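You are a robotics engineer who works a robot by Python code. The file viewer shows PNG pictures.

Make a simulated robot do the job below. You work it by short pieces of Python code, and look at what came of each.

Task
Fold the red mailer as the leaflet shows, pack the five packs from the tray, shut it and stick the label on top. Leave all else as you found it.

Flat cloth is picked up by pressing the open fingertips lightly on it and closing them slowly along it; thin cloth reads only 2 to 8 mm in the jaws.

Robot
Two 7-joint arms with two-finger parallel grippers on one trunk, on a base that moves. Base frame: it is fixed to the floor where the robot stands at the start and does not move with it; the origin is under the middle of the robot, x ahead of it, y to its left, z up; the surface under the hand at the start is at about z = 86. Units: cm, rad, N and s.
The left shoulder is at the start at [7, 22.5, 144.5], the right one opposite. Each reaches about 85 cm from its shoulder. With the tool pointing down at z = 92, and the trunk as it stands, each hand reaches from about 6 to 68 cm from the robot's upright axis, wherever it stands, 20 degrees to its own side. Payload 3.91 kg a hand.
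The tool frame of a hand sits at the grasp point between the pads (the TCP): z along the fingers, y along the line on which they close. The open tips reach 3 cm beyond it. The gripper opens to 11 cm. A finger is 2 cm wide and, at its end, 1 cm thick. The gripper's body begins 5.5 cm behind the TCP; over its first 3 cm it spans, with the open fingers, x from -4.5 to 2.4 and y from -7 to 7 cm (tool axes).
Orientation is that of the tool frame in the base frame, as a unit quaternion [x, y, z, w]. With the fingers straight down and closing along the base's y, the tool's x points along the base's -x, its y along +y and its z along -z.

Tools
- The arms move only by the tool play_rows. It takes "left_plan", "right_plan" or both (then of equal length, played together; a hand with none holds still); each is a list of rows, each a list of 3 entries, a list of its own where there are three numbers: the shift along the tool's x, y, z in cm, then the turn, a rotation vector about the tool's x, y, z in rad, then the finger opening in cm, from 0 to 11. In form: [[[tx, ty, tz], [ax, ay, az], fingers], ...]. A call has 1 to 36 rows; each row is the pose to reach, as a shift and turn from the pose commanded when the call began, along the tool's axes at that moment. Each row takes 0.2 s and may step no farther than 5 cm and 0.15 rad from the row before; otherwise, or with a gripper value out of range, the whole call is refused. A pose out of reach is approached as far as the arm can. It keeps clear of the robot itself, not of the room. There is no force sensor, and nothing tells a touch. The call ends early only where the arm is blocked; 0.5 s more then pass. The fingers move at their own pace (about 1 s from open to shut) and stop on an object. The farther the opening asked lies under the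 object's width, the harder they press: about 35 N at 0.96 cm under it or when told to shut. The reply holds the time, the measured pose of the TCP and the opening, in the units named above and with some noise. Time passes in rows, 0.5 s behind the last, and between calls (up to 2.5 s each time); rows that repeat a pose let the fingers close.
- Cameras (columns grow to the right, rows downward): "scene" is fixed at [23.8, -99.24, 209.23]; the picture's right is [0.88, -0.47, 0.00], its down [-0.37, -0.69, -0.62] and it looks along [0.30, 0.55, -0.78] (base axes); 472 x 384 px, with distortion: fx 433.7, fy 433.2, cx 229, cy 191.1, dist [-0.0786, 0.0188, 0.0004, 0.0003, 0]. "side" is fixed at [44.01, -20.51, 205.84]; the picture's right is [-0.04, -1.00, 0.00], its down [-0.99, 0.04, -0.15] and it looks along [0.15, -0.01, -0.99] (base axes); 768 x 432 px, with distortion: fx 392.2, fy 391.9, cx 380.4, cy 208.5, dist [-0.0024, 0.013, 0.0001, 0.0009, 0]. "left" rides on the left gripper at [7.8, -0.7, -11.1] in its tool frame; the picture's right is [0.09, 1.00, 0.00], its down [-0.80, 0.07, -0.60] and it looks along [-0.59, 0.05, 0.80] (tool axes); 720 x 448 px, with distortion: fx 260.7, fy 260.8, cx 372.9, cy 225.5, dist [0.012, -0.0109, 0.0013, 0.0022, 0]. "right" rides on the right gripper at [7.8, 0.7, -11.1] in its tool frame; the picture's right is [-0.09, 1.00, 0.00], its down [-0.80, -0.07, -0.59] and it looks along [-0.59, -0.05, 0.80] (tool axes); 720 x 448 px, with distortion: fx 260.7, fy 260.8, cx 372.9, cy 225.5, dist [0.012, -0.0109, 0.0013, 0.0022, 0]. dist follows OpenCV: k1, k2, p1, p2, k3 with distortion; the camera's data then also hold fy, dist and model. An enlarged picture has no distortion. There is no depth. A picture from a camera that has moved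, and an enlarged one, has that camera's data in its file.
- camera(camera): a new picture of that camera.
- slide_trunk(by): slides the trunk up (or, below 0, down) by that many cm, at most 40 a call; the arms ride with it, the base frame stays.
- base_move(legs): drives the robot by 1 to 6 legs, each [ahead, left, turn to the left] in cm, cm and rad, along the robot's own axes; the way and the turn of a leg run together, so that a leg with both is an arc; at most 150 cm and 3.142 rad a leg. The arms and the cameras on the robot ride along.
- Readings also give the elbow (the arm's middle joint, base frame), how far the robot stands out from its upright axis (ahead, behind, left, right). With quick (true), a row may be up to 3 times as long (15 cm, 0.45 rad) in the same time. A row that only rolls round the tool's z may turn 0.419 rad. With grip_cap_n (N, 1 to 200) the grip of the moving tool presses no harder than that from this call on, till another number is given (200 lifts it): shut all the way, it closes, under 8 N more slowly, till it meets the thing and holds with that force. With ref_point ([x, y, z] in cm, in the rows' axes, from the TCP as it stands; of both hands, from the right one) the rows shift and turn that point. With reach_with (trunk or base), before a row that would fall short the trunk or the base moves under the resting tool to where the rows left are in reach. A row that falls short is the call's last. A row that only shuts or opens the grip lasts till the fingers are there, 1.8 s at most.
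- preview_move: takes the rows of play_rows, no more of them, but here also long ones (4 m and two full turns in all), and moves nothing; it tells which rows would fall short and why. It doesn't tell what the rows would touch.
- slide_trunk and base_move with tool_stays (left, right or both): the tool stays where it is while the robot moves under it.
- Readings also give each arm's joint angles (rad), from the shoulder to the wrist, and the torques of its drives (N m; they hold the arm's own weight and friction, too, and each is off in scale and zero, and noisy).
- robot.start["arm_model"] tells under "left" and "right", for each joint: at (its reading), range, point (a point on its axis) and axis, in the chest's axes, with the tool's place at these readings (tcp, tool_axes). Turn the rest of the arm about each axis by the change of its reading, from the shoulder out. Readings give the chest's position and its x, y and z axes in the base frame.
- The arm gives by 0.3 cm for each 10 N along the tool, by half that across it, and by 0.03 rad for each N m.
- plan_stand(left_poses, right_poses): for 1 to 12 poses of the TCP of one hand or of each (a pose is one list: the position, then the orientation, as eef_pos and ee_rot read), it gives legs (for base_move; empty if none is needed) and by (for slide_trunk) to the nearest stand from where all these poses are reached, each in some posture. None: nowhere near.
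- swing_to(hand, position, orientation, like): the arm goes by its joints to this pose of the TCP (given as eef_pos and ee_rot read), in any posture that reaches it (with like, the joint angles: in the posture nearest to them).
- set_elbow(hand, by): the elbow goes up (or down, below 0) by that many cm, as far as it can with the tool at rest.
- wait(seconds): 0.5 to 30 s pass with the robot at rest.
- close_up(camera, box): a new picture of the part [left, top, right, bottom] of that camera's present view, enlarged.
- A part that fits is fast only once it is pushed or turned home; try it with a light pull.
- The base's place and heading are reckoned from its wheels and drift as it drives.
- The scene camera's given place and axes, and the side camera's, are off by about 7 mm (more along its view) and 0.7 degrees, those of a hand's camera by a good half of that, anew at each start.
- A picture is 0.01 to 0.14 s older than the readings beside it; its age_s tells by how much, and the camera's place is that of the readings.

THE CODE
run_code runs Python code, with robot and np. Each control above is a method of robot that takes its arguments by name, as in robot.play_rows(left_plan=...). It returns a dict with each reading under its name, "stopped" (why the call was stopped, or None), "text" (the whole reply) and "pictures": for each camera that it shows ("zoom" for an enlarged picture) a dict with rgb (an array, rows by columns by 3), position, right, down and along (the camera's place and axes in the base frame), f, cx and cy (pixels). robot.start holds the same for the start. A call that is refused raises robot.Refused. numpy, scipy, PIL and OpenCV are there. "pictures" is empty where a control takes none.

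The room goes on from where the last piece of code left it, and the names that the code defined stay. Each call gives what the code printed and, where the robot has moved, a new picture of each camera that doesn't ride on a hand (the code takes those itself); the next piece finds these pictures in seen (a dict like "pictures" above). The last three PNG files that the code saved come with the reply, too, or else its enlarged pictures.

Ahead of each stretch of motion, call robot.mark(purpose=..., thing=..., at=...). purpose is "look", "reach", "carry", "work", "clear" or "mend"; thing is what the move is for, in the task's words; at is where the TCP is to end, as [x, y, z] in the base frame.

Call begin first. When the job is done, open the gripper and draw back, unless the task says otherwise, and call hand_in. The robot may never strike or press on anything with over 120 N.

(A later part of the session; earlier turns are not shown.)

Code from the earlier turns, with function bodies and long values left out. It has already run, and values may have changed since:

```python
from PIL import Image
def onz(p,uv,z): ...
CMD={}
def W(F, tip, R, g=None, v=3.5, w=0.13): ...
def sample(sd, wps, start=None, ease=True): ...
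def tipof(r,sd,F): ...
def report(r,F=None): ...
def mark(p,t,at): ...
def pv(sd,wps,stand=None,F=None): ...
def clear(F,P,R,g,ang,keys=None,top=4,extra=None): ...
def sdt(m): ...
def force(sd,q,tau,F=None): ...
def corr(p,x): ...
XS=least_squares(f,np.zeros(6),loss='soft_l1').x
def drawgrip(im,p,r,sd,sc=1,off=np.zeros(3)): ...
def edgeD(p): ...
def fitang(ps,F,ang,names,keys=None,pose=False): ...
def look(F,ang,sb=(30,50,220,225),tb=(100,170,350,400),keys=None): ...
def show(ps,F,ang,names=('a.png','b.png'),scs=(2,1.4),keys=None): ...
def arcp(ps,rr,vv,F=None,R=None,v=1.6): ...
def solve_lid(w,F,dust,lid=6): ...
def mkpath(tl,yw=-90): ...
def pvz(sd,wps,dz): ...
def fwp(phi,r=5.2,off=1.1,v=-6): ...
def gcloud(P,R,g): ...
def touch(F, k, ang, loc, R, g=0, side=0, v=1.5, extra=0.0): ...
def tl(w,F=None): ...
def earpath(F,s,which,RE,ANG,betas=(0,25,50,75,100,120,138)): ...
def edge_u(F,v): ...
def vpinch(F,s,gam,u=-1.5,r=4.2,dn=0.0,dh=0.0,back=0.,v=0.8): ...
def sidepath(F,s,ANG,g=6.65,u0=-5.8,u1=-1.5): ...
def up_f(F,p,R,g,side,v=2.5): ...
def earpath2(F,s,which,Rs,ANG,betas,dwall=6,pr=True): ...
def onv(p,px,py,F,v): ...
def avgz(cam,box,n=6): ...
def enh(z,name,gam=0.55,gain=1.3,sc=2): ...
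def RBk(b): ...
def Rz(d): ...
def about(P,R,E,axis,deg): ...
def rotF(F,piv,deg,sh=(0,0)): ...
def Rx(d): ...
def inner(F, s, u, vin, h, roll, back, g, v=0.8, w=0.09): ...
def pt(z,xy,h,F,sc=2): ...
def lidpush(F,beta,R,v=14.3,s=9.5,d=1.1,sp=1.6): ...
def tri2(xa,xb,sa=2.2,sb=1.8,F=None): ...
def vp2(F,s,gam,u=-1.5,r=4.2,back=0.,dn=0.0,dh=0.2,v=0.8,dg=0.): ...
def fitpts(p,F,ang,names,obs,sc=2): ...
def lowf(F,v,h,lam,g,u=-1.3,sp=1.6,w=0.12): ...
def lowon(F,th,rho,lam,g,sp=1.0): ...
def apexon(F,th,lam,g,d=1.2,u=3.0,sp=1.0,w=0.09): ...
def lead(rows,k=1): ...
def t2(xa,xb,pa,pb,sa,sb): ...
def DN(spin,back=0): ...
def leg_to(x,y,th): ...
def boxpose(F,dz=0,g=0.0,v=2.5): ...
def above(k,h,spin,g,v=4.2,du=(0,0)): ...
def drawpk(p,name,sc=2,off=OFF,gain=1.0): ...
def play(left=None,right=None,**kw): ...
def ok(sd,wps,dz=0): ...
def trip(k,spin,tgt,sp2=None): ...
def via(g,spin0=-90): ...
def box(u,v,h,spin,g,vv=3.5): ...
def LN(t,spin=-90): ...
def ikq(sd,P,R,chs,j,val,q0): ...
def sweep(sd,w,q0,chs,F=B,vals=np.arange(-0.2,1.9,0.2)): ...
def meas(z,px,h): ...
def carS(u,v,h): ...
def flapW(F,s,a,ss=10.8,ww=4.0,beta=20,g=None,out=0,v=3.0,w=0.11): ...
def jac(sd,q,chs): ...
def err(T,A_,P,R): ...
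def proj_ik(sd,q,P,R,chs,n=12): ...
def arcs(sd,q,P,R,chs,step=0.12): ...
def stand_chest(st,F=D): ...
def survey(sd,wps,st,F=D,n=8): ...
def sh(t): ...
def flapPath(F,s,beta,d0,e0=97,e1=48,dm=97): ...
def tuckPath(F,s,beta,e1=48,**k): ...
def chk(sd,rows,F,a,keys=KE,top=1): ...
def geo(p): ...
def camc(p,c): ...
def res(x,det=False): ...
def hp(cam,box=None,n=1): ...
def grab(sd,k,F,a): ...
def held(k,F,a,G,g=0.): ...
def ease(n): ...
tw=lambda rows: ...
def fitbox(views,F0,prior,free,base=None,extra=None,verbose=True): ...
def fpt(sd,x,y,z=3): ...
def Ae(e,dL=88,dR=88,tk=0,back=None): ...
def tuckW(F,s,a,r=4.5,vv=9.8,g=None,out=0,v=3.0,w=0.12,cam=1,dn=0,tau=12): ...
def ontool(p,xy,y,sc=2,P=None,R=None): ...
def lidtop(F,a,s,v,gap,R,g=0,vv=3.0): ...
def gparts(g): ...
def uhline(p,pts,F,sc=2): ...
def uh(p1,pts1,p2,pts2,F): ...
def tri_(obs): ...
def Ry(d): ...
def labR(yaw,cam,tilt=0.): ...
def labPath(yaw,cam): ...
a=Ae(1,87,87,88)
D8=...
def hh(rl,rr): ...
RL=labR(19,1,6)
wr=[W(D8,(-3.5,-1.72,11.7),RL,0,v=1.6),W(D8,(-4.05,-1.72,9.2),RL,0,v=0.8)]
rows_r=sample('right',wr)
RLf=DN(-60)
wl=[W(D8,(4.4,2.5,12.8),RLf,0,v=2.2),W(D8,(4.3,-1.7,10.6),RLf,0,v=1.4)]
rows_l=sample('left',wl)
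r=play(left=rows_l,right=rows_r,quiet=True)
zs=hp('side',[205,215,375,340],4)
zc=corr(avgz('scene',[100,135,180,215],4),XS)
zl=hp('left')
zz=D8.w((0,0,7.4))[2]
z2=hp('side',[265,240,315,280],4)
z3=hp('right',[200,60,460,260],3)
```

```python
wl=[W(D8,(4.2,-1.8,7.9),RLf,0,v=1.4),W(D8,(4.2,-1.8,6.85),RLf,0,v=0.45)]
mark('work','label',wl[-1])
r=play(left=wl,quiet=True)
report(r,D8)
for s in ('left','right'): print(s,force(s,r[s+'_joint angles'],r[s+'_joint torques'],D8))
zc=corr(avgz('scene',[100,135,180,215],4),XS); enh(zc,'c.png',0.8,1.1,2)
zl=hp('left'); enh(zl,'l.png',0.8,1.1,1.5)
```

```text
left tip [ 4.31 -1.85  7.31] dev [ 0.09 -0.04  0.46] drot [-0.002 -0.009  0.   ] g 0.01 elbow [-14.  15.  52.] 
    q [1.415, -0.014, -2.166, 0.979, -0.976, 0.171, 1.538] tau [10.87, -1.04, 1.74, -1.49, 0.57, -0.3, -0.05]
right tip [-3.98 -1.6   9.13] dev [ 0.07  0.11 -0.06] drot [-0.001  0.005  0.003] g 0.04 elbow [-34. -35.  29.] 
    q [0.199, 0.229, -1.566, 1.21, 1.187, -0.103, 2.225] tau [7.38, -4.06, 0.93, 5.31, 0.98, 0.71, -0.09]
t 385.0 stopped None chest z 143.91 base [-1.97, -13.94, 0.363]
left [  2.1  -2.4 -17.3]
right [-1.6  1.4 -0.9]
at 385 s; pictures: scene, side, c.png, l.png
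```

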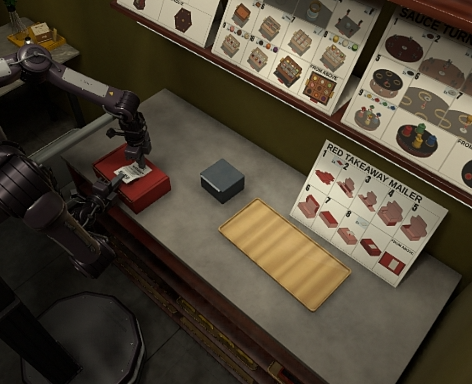

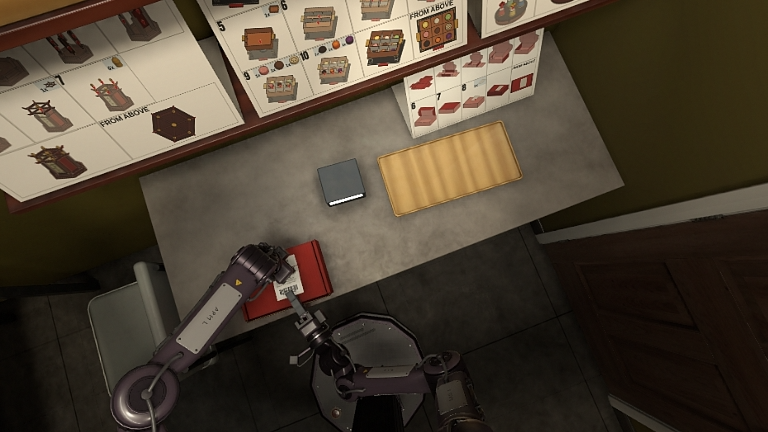

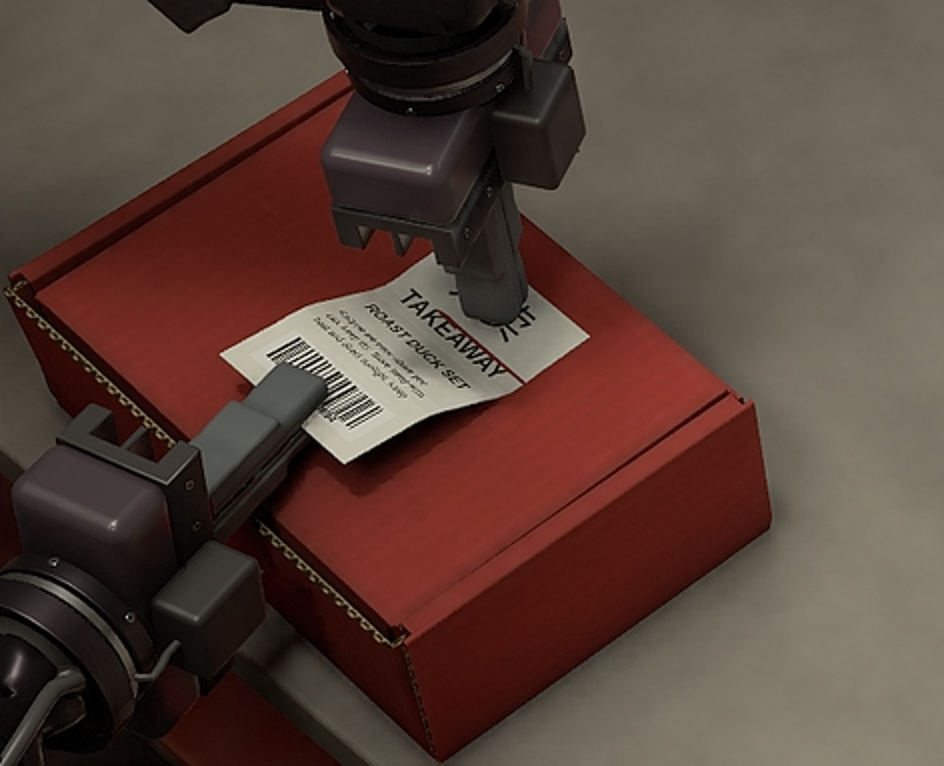

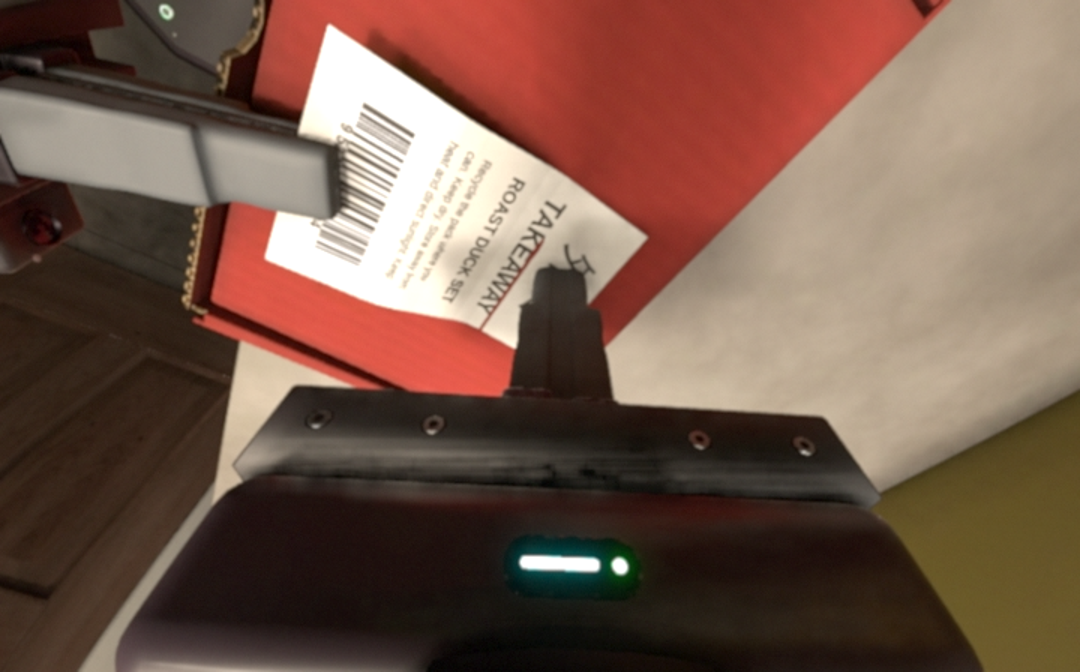

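```python
ax=RL[:,2]; t0=np.array([-4.05,-1.72,9.2])
def row(F,tip,R,g): 
    w=W(F,tip,R,g); return (w['P'],w['R'],g)
pre=[row(D8,t0+[0.05,0,0.08],RL,1.0),row(D8,t0+[0.08,0,0.25],RL,1.0),row(D8,t0+[0.05,0,0.42],RL,1.0)]
t1=t0+[0,0,0.45]
wr=[W(D8,t1-2.5*ax,RL,1.0,v=1.0),W(D8,t1-6.5*ax+[0,-0.5,1.2],RL,1.0,v=2.2),W(D8,(-14,-13,19),labR(24,1,10),6.0,v=3.2)]
rest=sample('right',wr,start=pre[-1]); rows_r=pre+rest
print(len(rows_r),chk('right',rows_r[2:],D8,a))
print([clear(D8,*q,a,top=1)[0][0] for q in rows_r])
print(ok('right',wr)); sh(pv('right',wr))
```

```text
13 (((0.2, 'lid', 'fin-'), 0), 'low', np.float64(3.6))
[-0.1, 0.0, 0.2, 0.2, 0.3, 0.7, 1.2, 2.5, 4.1, 5.7, 7.3, 9.0, 9.9]
True
at 385 s; pictures: scene, side
```

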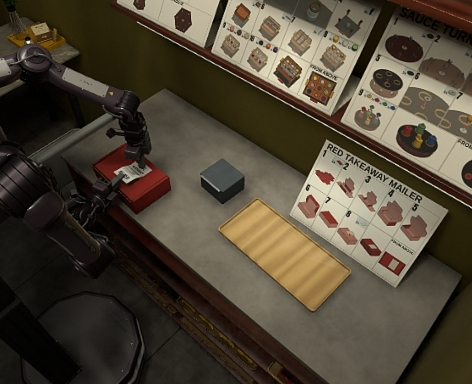

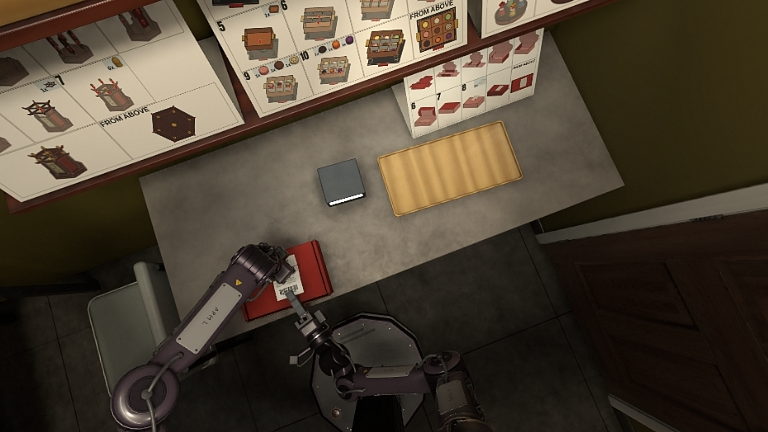

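```python
w1=W(D8,t1-3.0*ax,RL,1.0,v=1.0)
rows_r=pre+sample('right',[w1],start=pre[-1],ease=False)
mark('clear','label',w1)
r=play(right=rows_r,quiet=True)
report(r,D8)
for s in ('left','right'): print(s,force(s,r[s+'_joint angles'],r[s+'_joint torques'],D8))
zc=corr(avgz('scene',[100,135,180,215],4),XS); enh(zc,'c.png',0.8,1.1,2)
zl=hp('left'); enh(zl,'l.png',0.8,1.1,1.5)
z3=hp('right',[200,60,460,260],3); enh(z3,'r.png',0.8,1.1,1.3)
```

```text
left tip [ 4.32 -1.85  7.31] dev [ 0.09 -0.04  0.46] drot [-0.005 -0.009  0.   ] g 0.01 elbow [-14.  15.  52.] 
    q [1.414, -0.016, -2.168, 0.976, -0.976, 0.173, 1.536] tau [11.43, -0.89, 2.01, -0.96, 0.4, -0.12, -0.03]
right tip [-6.9  -2.57 10.08] dev [-0.03  0.12  0.13] drot [ 0.004 -0.003 -0.   ] g 1.06 elbow [-35. -36.  29.] 
    q [0.15, 0.271, -1.583, 1.293, 1.239, -0.079, 2.178] tau [6.06, -2.69, 1.15, 5.2, 1.02, 0.6, -0.05]
t 388.0 stopped None chest z 144.05 base [-1.97, -13.94, 0.363]
left [  1.   -1.9 -15.1]
right [-1.7  0.4 -1.2]
at 388 s; pictures: scene, side, c.png, l.png, r.png
```

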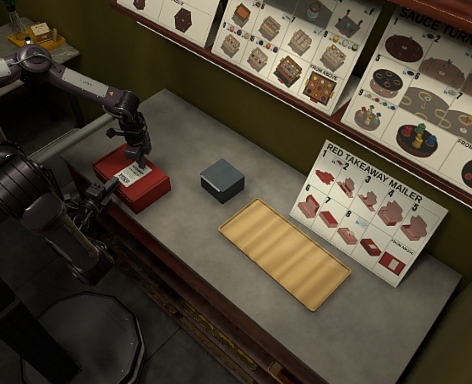

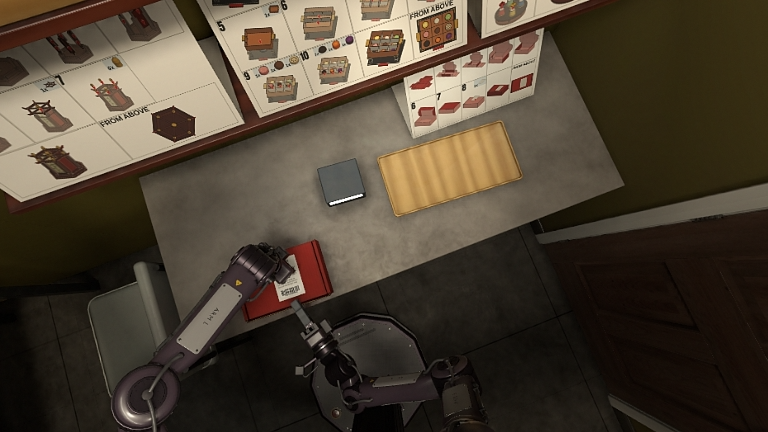

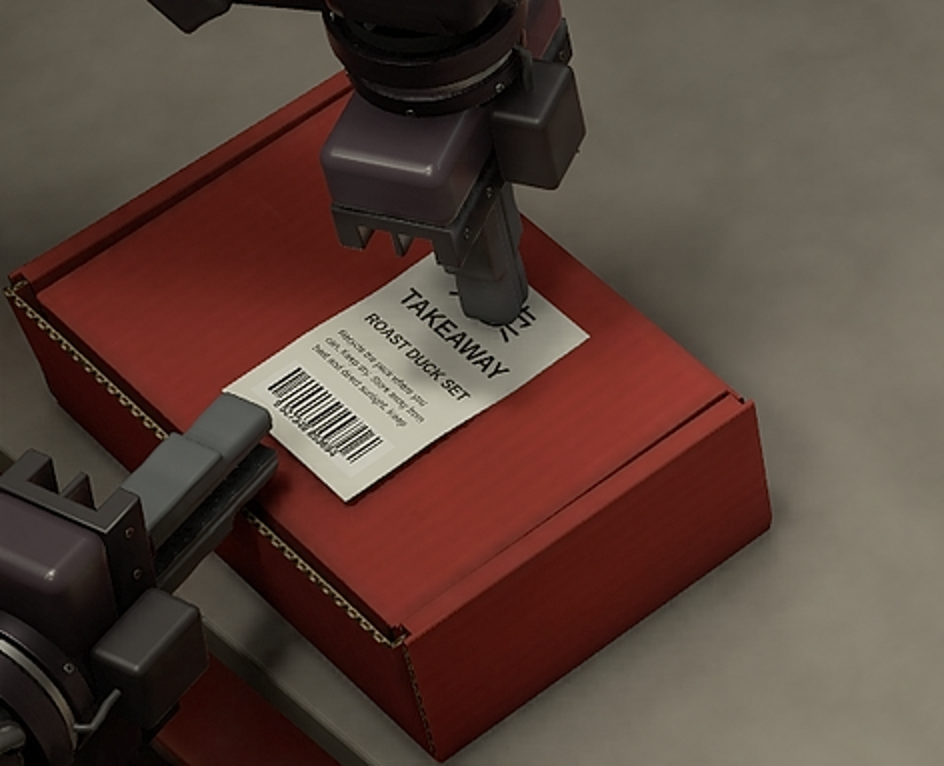

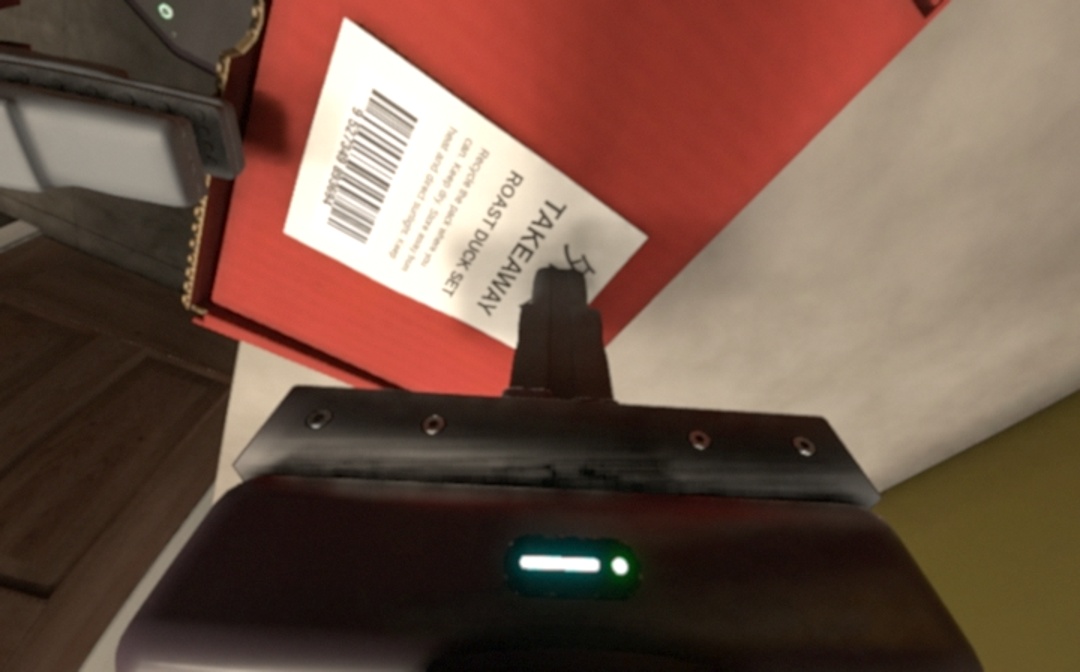

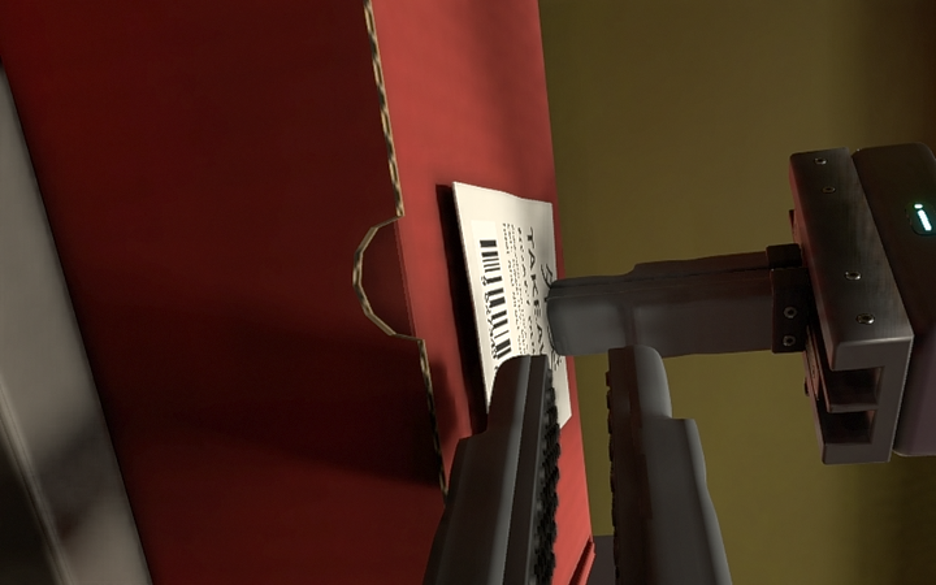

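```python
wr=[W(D8,t1-6.5*ax+[0,-0.5,1.2],RL,1.0,v=2.2),W(D8,(-14,-13,19),labR(24,1,10),6.0,v=3.0)]
rows_r=sample('right',wr)
def press_rows(u0,u1,h=6.85,dw=2):
    return [row(D8,(u0,-1.8,7.6),RLf,0),row(D8,(u0+0.2*(u1-u0),-1.8,8.5),RLf,0),row(D8,(u0+0.8*(u1-u0),-1.8,8.6),RLf,0),row(D8,(u1,-1.8,8.0),RLf,0),row(D8,(u1,-1.8,7.35),RLf,0)]+[row(D8,(u1,-1.8,h),RLf,0)]*(1+dw)
rows_l=press_rows(4.2,1.55)+press_rows(1.55,-1.2)+press_rows(-1.2,-4.0,h=6.95,dw=0)
print(len(rows_l),len(rows_r),min(hh(rows_l[i],rows_r[min(i,len(rows_r)-1)]) for i in range(len(rows_l))))
mark('work','label',rows_l[-1][0])
r=play(left=rows_l,right=rows_r,quiet=True)
report(r,D8)
for s in ('left','right'): print(s,force(s,r[s+'_joint angles'],r[s+'_joint torques'],D8))
zc=corr(avgz('scene',[100,135,180,215],4),XS); enh(zc,'c.png',0.8,1.1,2)
zl=hp('left'); enh(zl,'l.png',0.8,1.1,1.5)
z3=hp('right'); enh(z3,'r.png',0.8,1.1,1.5)
```

```text
22 7 6.2
left tip [-4.02 -1.97  7.14] dev [-0.05 -0.18  0.19] drot [ 0.003 -0.01   0.002] g 0.01 elbow [-14.  19.  53.] 
    q [1.443, 0.133, -2.147, 1.386, -0.963, -0.033, 1.726] tau [12.16, -1.18, 3.35, -0.29, 0.35, 0.23, -0.1]
right tip [-13.96 -13.01  18.96] dev [ 0.04 -0.02 -0.04] drot [0.001 0.001 0.002] g 5.98 elbow [-37. -51.  36.] 
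    q [0.024, 0.819, -1.62, 2.011, 1.229, -0.023, 2.0] tau [3.42, 1.81, 1.07, 5.78, 0.52, 0.57, -0.06]
t 392.8 stopped None chest z 144.01 base [-1.97, -13.94, 0.363]
left [ -0.4  -1.8 -10.4]
right [-0.6  0.8 -1.3]
at 393 s; pictures: scene, side, c.png, l.png, r.png
```

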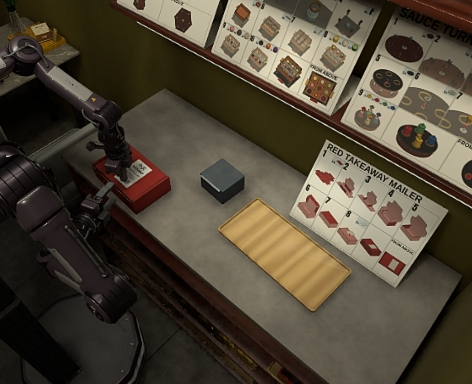

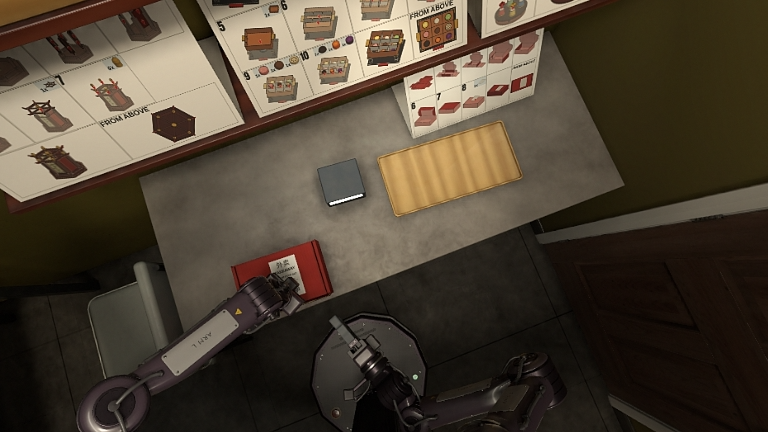

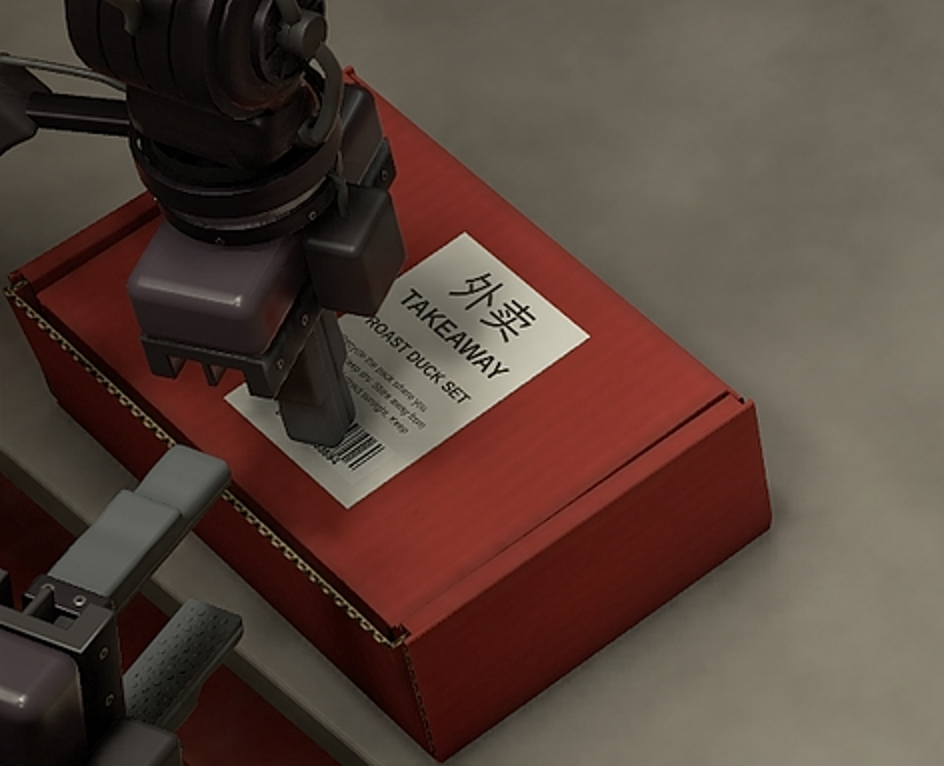

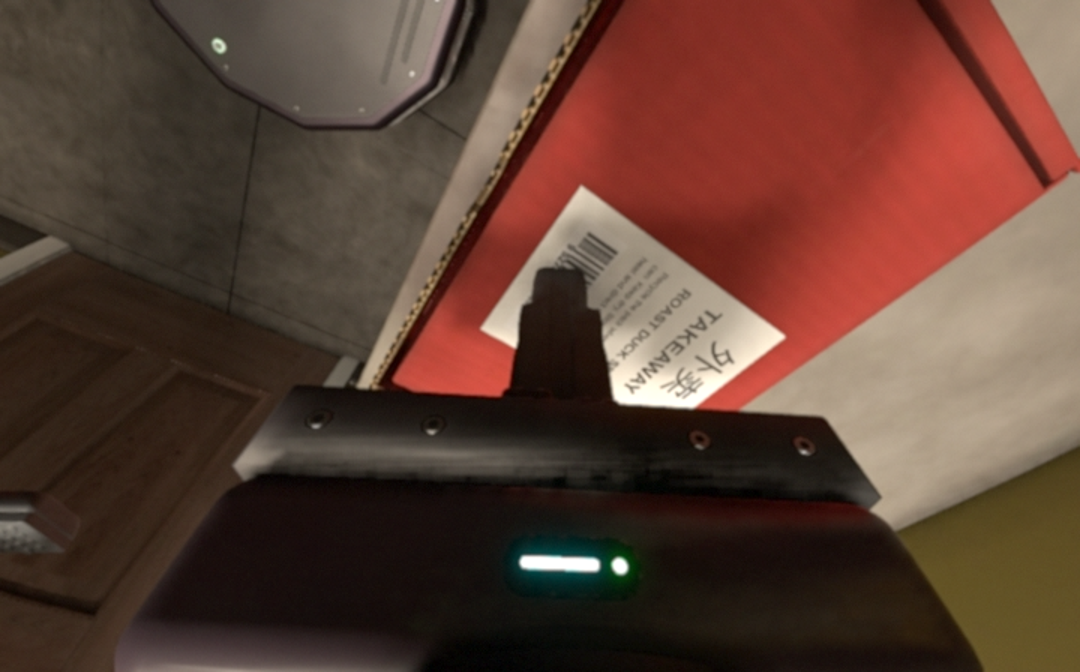

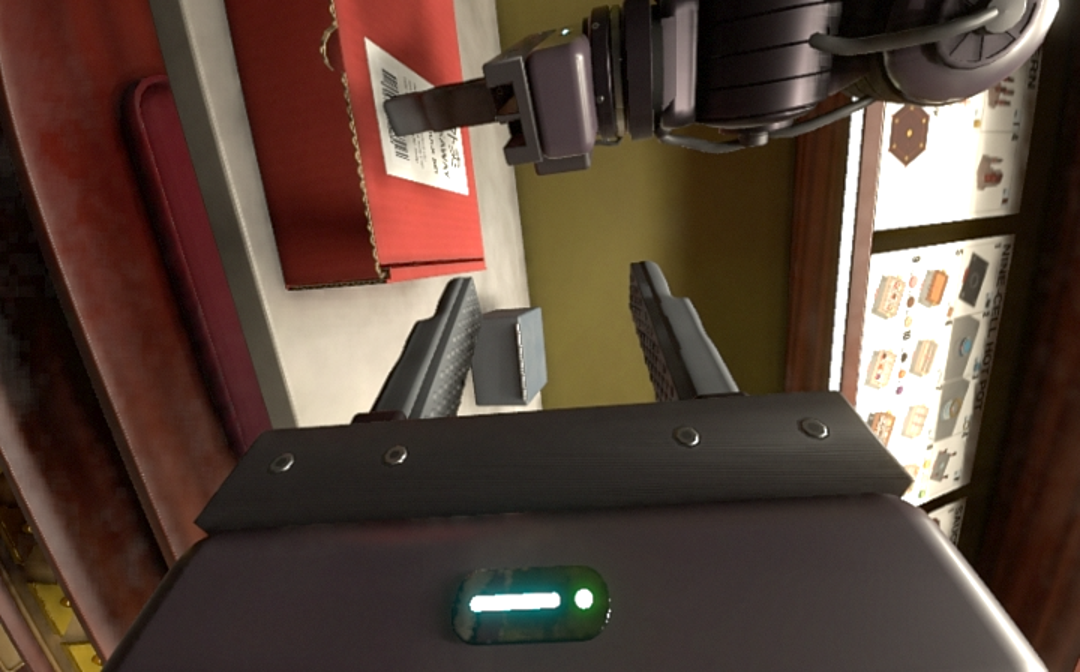

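```python
rows_l=[row(D8,(-4.0,-1.85,6.72),RLf,0)]*3
mark('work','label',rows_l[-1][0])
r=play(left=rows_l,quiet=True)
print(tipof(r,'left',D8).round(2),force('left',r['left_joint angles'],r['left_joint torques'],D8))
zp=hp('right',[200,0,360,200],3); enh(zp,'p.png',0.8,1.1,1.6)
wl=[W(D8,(-4.0,-1.85,8.3),RLf,0,v=0.9),W(D8,(-4.2,-0.5,12.0),RLf,0,v=2.0)]
mark('clear','label',wl[-1])
r=play(left=wl,quiet=True)
report(r,D8)
zc=corr(avgz('scene',[100,135,180,215],4),XS); enh(zc,'c.png',0.8,1.1,2)
z3=hp('right',[200,0,360,200],3); enh(z3,'r.png',0.8,1.1,1.6)
```

```text
[-4.02 -1.97  7.13] [  0.3  -2.8 -14.1]
left tip [-4.13 -0.52 11.8 ] dev [ 0.06 -0.03 -0.2 ] drot [ 0.002 -0.004  0.   ] g 0.01 elbow [-15.  22.  56.] 
    q [1.55, 0.22, -2.11, 1.538, -1.025, -0.01, 1.763] tau [14.88, 0.03, 4.69, -0.62, 0.04, 0.03, -0.07]
right tip [-13.84 -13.06  18.94] dev [ 0.16 -0.07 -0.06] drot [0.001 0.001 0.002] g 5.98 elbow [-38. -51.  36.] 
    q [0.024, 0.82, -1.62, 2.012, 1.23, -0.023, 1.998] tau [2.79, 1.86, 0.85, 6.19, 0.62, 0.61, -0.1]
t 395.5 stopped None chest z 143.9 base [-1.97, -13.94, 0.363]
at 396 s; pictures: scene, side, p.png, c.png, r.png
```

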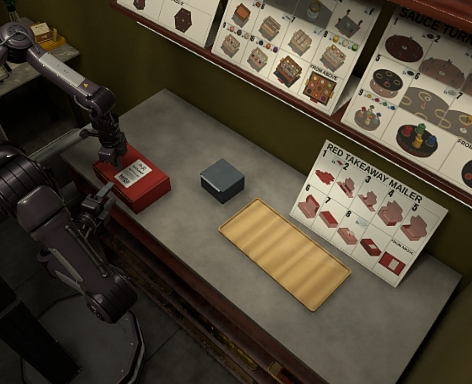

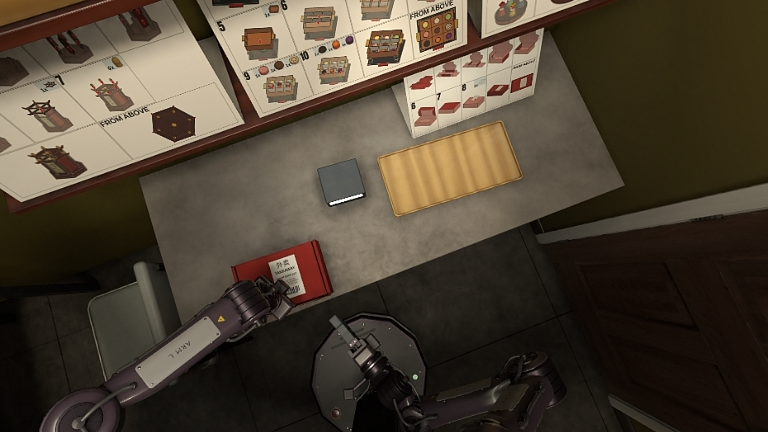

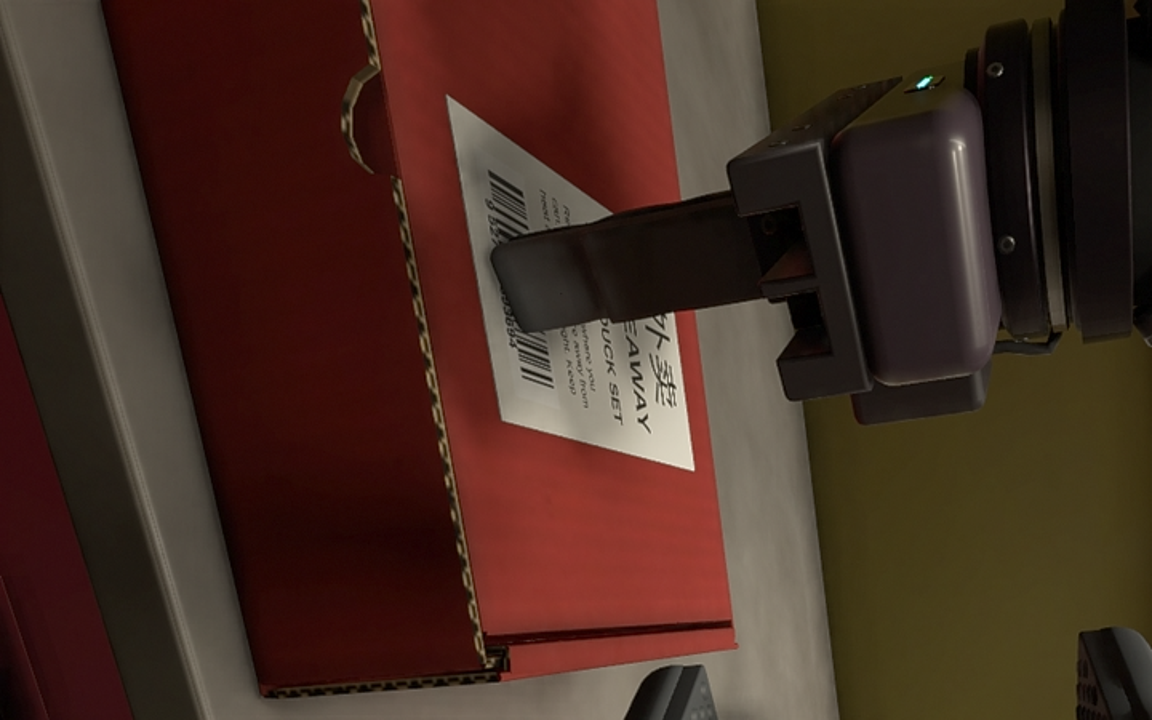

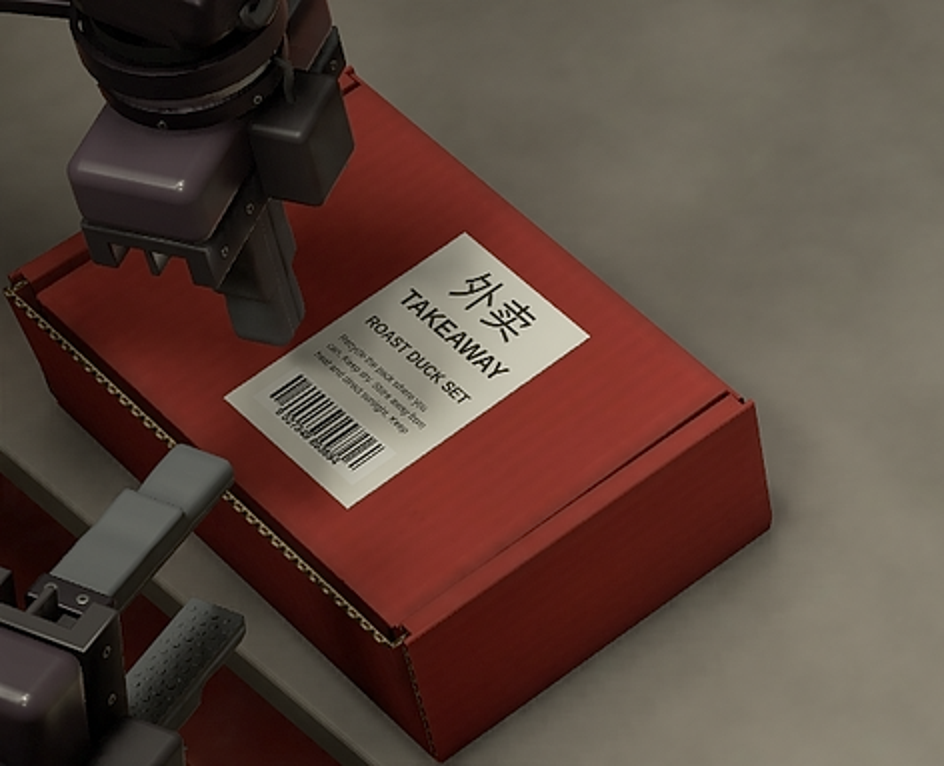

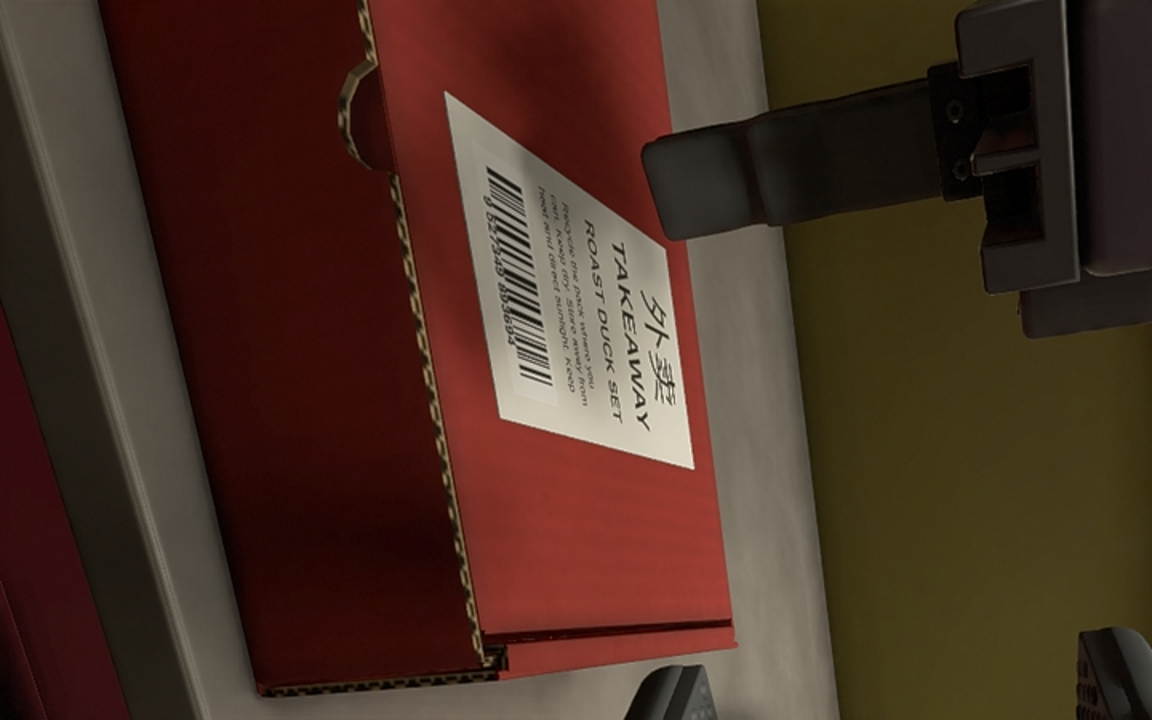

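```python
wl=[W(D8,(-9,18,23),DN(-50),7.0,v=3.5)]
assert ok('left',wl)
mark('clear','red mailer',wl[-1])
r=play(left=wl,quiet=True)
report(r,D8)
zs=hp('side',[205,215,375,340],4); enh(zs,'s.png',0.8,1.1,1.4)
zc=corr(avgz('scene',[100,135,180,215],4),XS); enh(zc,'c.png',0.8,1.1,2)
zl=hp('left'); enh(zl,'l.png',0.8,1.1,1.5)
```

```text
left tip [-9.19 18.04 22.89] dev [-0.2   0.04 -0.11] drot [-0.001 -0.004 -0.003] g 6.97 elbow [-26.  39.  63.] 
    q [1.901, 0.902, -2.157, 2.032, -1.189, 0.037, 1.688] tau [11.93, -0.95, 4.82, -0.85, 0.04, -0.05, 0.0]
right tip [-14.   -12.83  19.01] dev [-0.    0.17  0.01] drot [0.001 0.001 0.002] g 5.98 elbow [-38. -51.  35.] 
    q [0.026, 0.824, -1.62, 2.023, 1.229, -0.028, 1.993] tau [3.37, 1.78, 0.93, 5.89, 0.62, 0.61, -0.11]
t 397.6 stopped None chest z 143.64 base [-1.97, -13.94, 0.362]
at 398 s; pictures: scene, side, s.png, c.png, l.png
```

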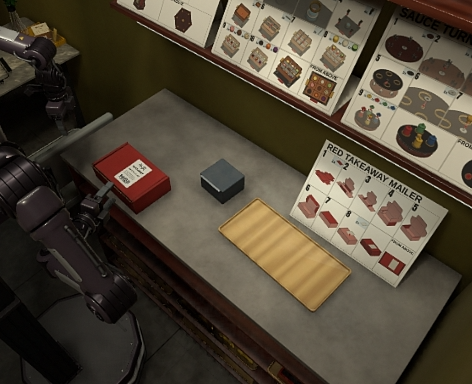

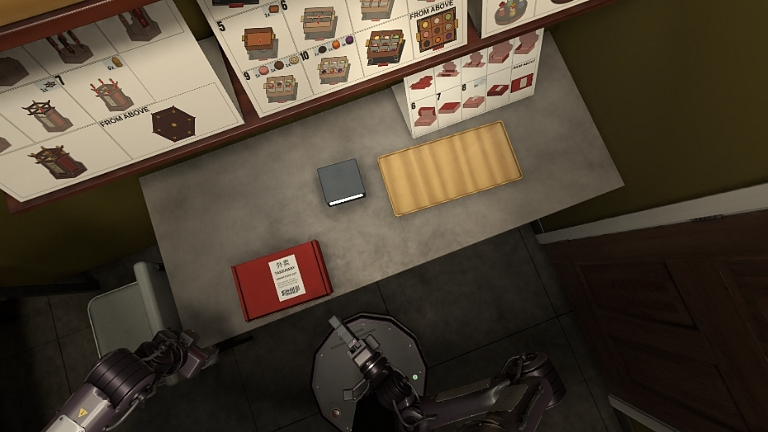

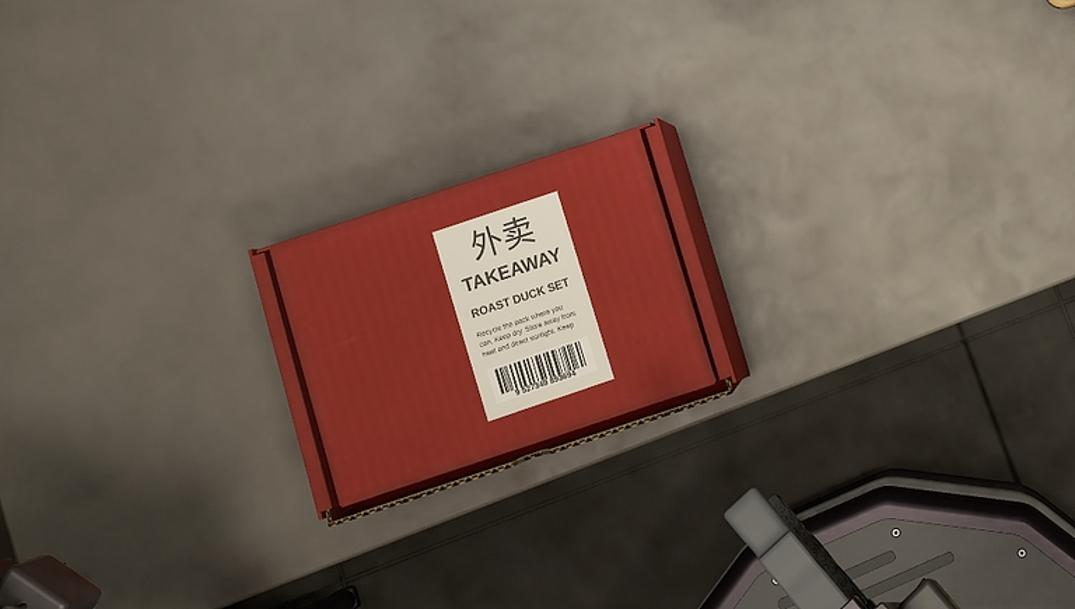

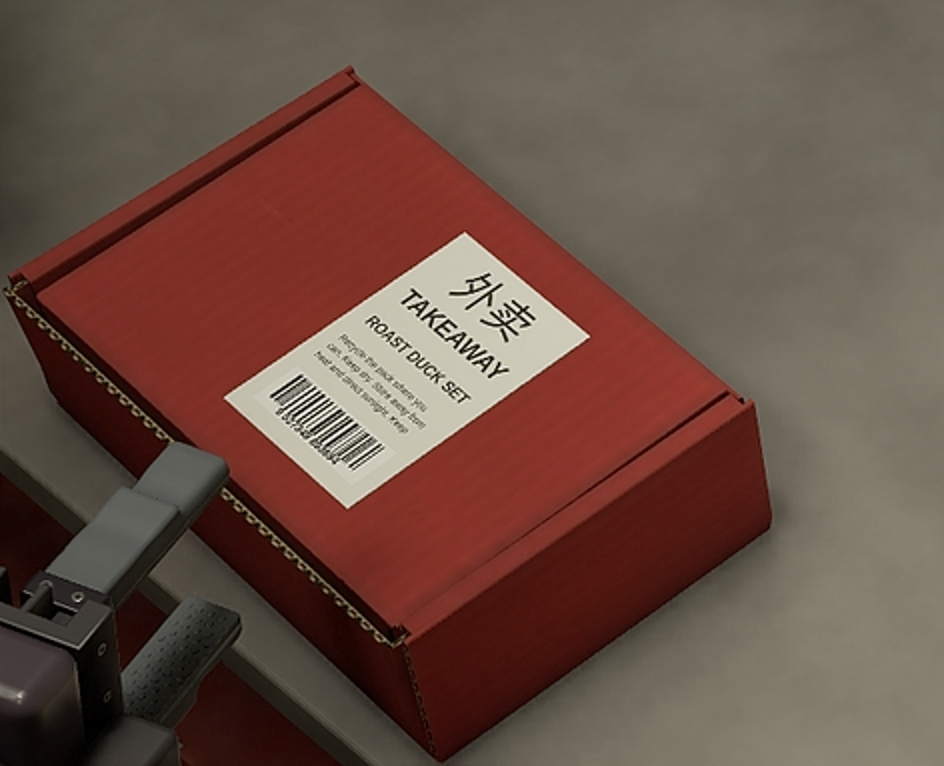

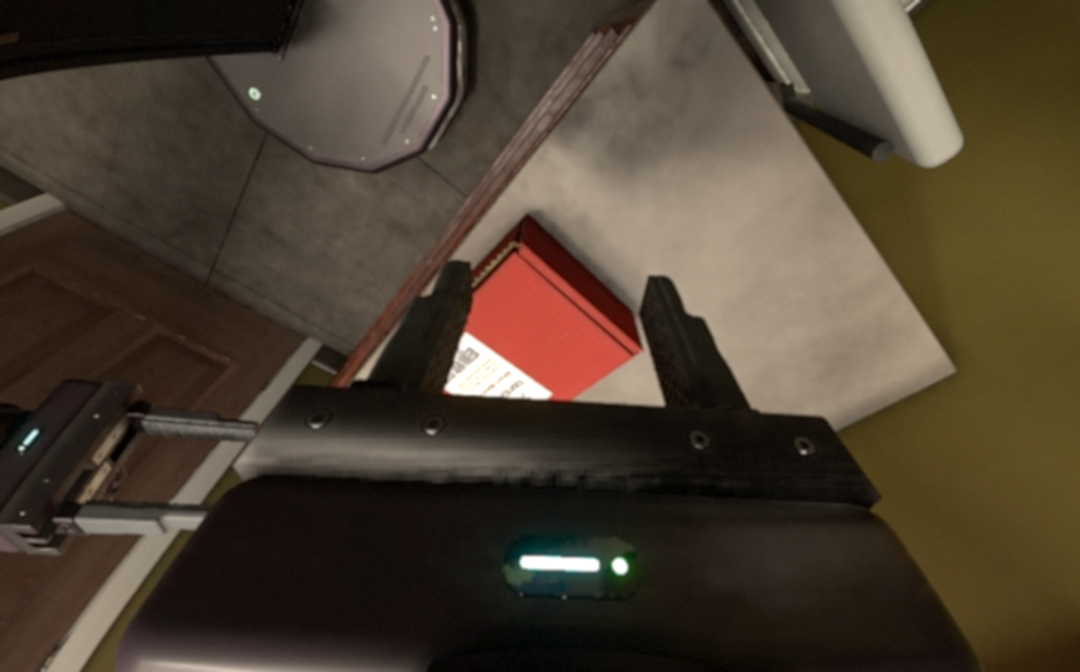

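```python
zz=D8.w((0,0,7.25))[2]
cs=np.array([D8.l(onz(zs,((x+.5)/1.4-.5,(y+.5)/1.4-.5),zz)) for x,y in [(487,421),(614,378),(557,191),(432,232)]])
print(cs.round(2),'centre',cs.mean(0).round(2),'yaw',np.degrees(np.arctan2(*((cs[2]+cs[3]-cs[0]-cs[1])[[1,0]]))).round(1))
for cam in ('side','scene'):
    A=np.asarray(robot.start['pictures'][cam]['rgb']).astype(float); Bn=np.asarray(robot.camera(camera=cam)['pictures'][cam]['rgb']).astype(float)
    d=np.clip(np.abs(A-Bn*A.mean()/Bn.mean())*3,0,255)
    im=np.vstack([A,Bn,d]) if cam=='side' else np.hstack([A,Bn,d])
    Image.fromarray(im.astype('uint8')).save(cam+'_cmp.png')
print([clear(D8,*CMD[s],a,top=1)[0] for s in CMD])
```

```text
[[-5.61  2.06  7.25]
 [-5.56 -5.57  7.25]
 [ 5.76 -5.43  7.25]
 [ 5.75  2.18  7.25]] centre [ 0.09 -1.69  7.25] yaw 0.7
[(16.1, 'lid', 'tip-'), (9.9, 'front', 'tip-')]
at 398 s; pictures: side_cmp.png, scene_cmp.png
```

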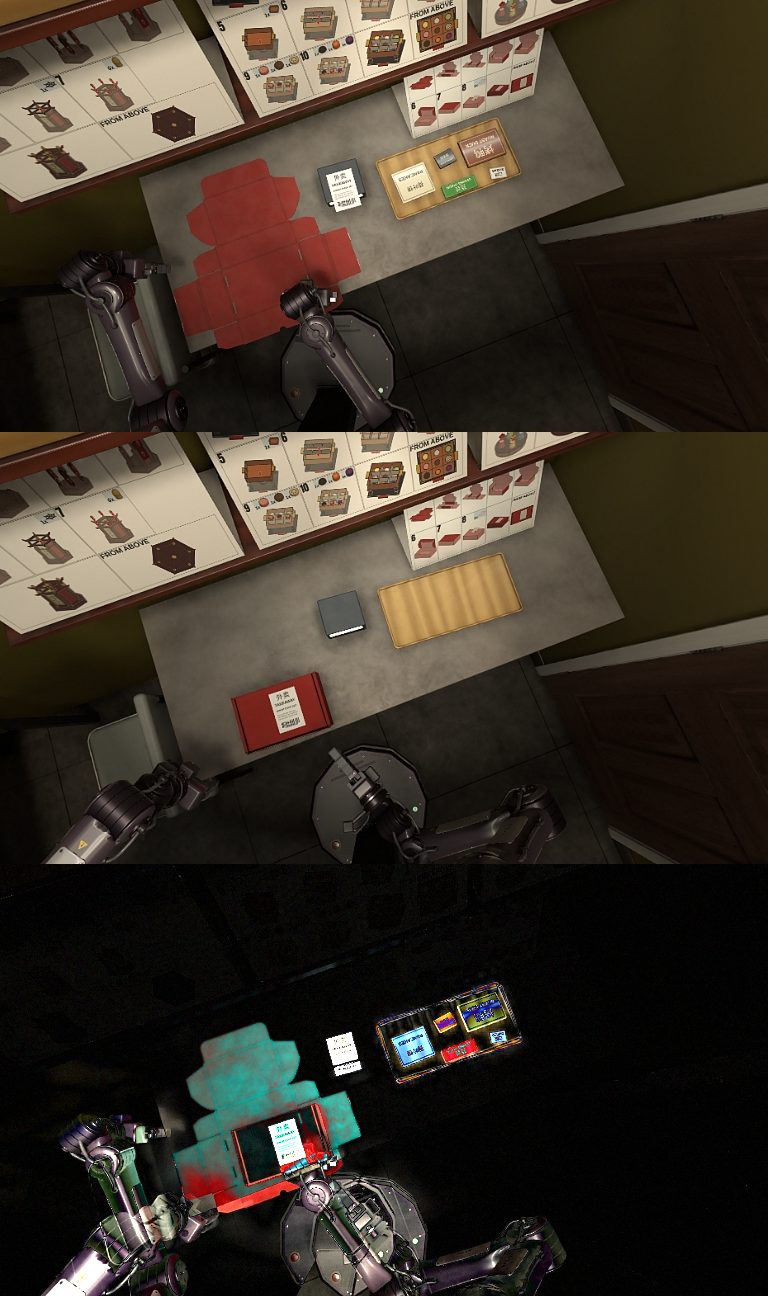

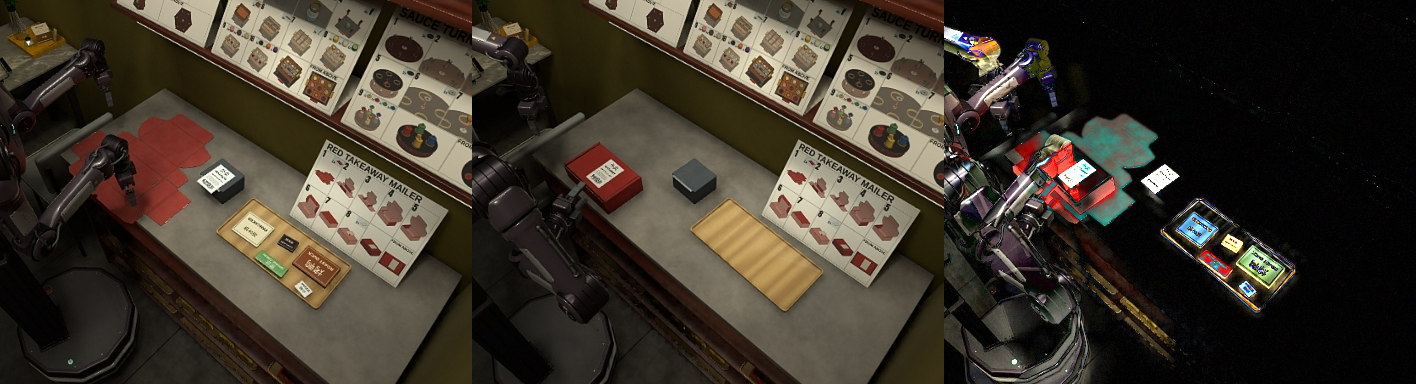

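Request:
hand_in()

```text
Handed in.
```

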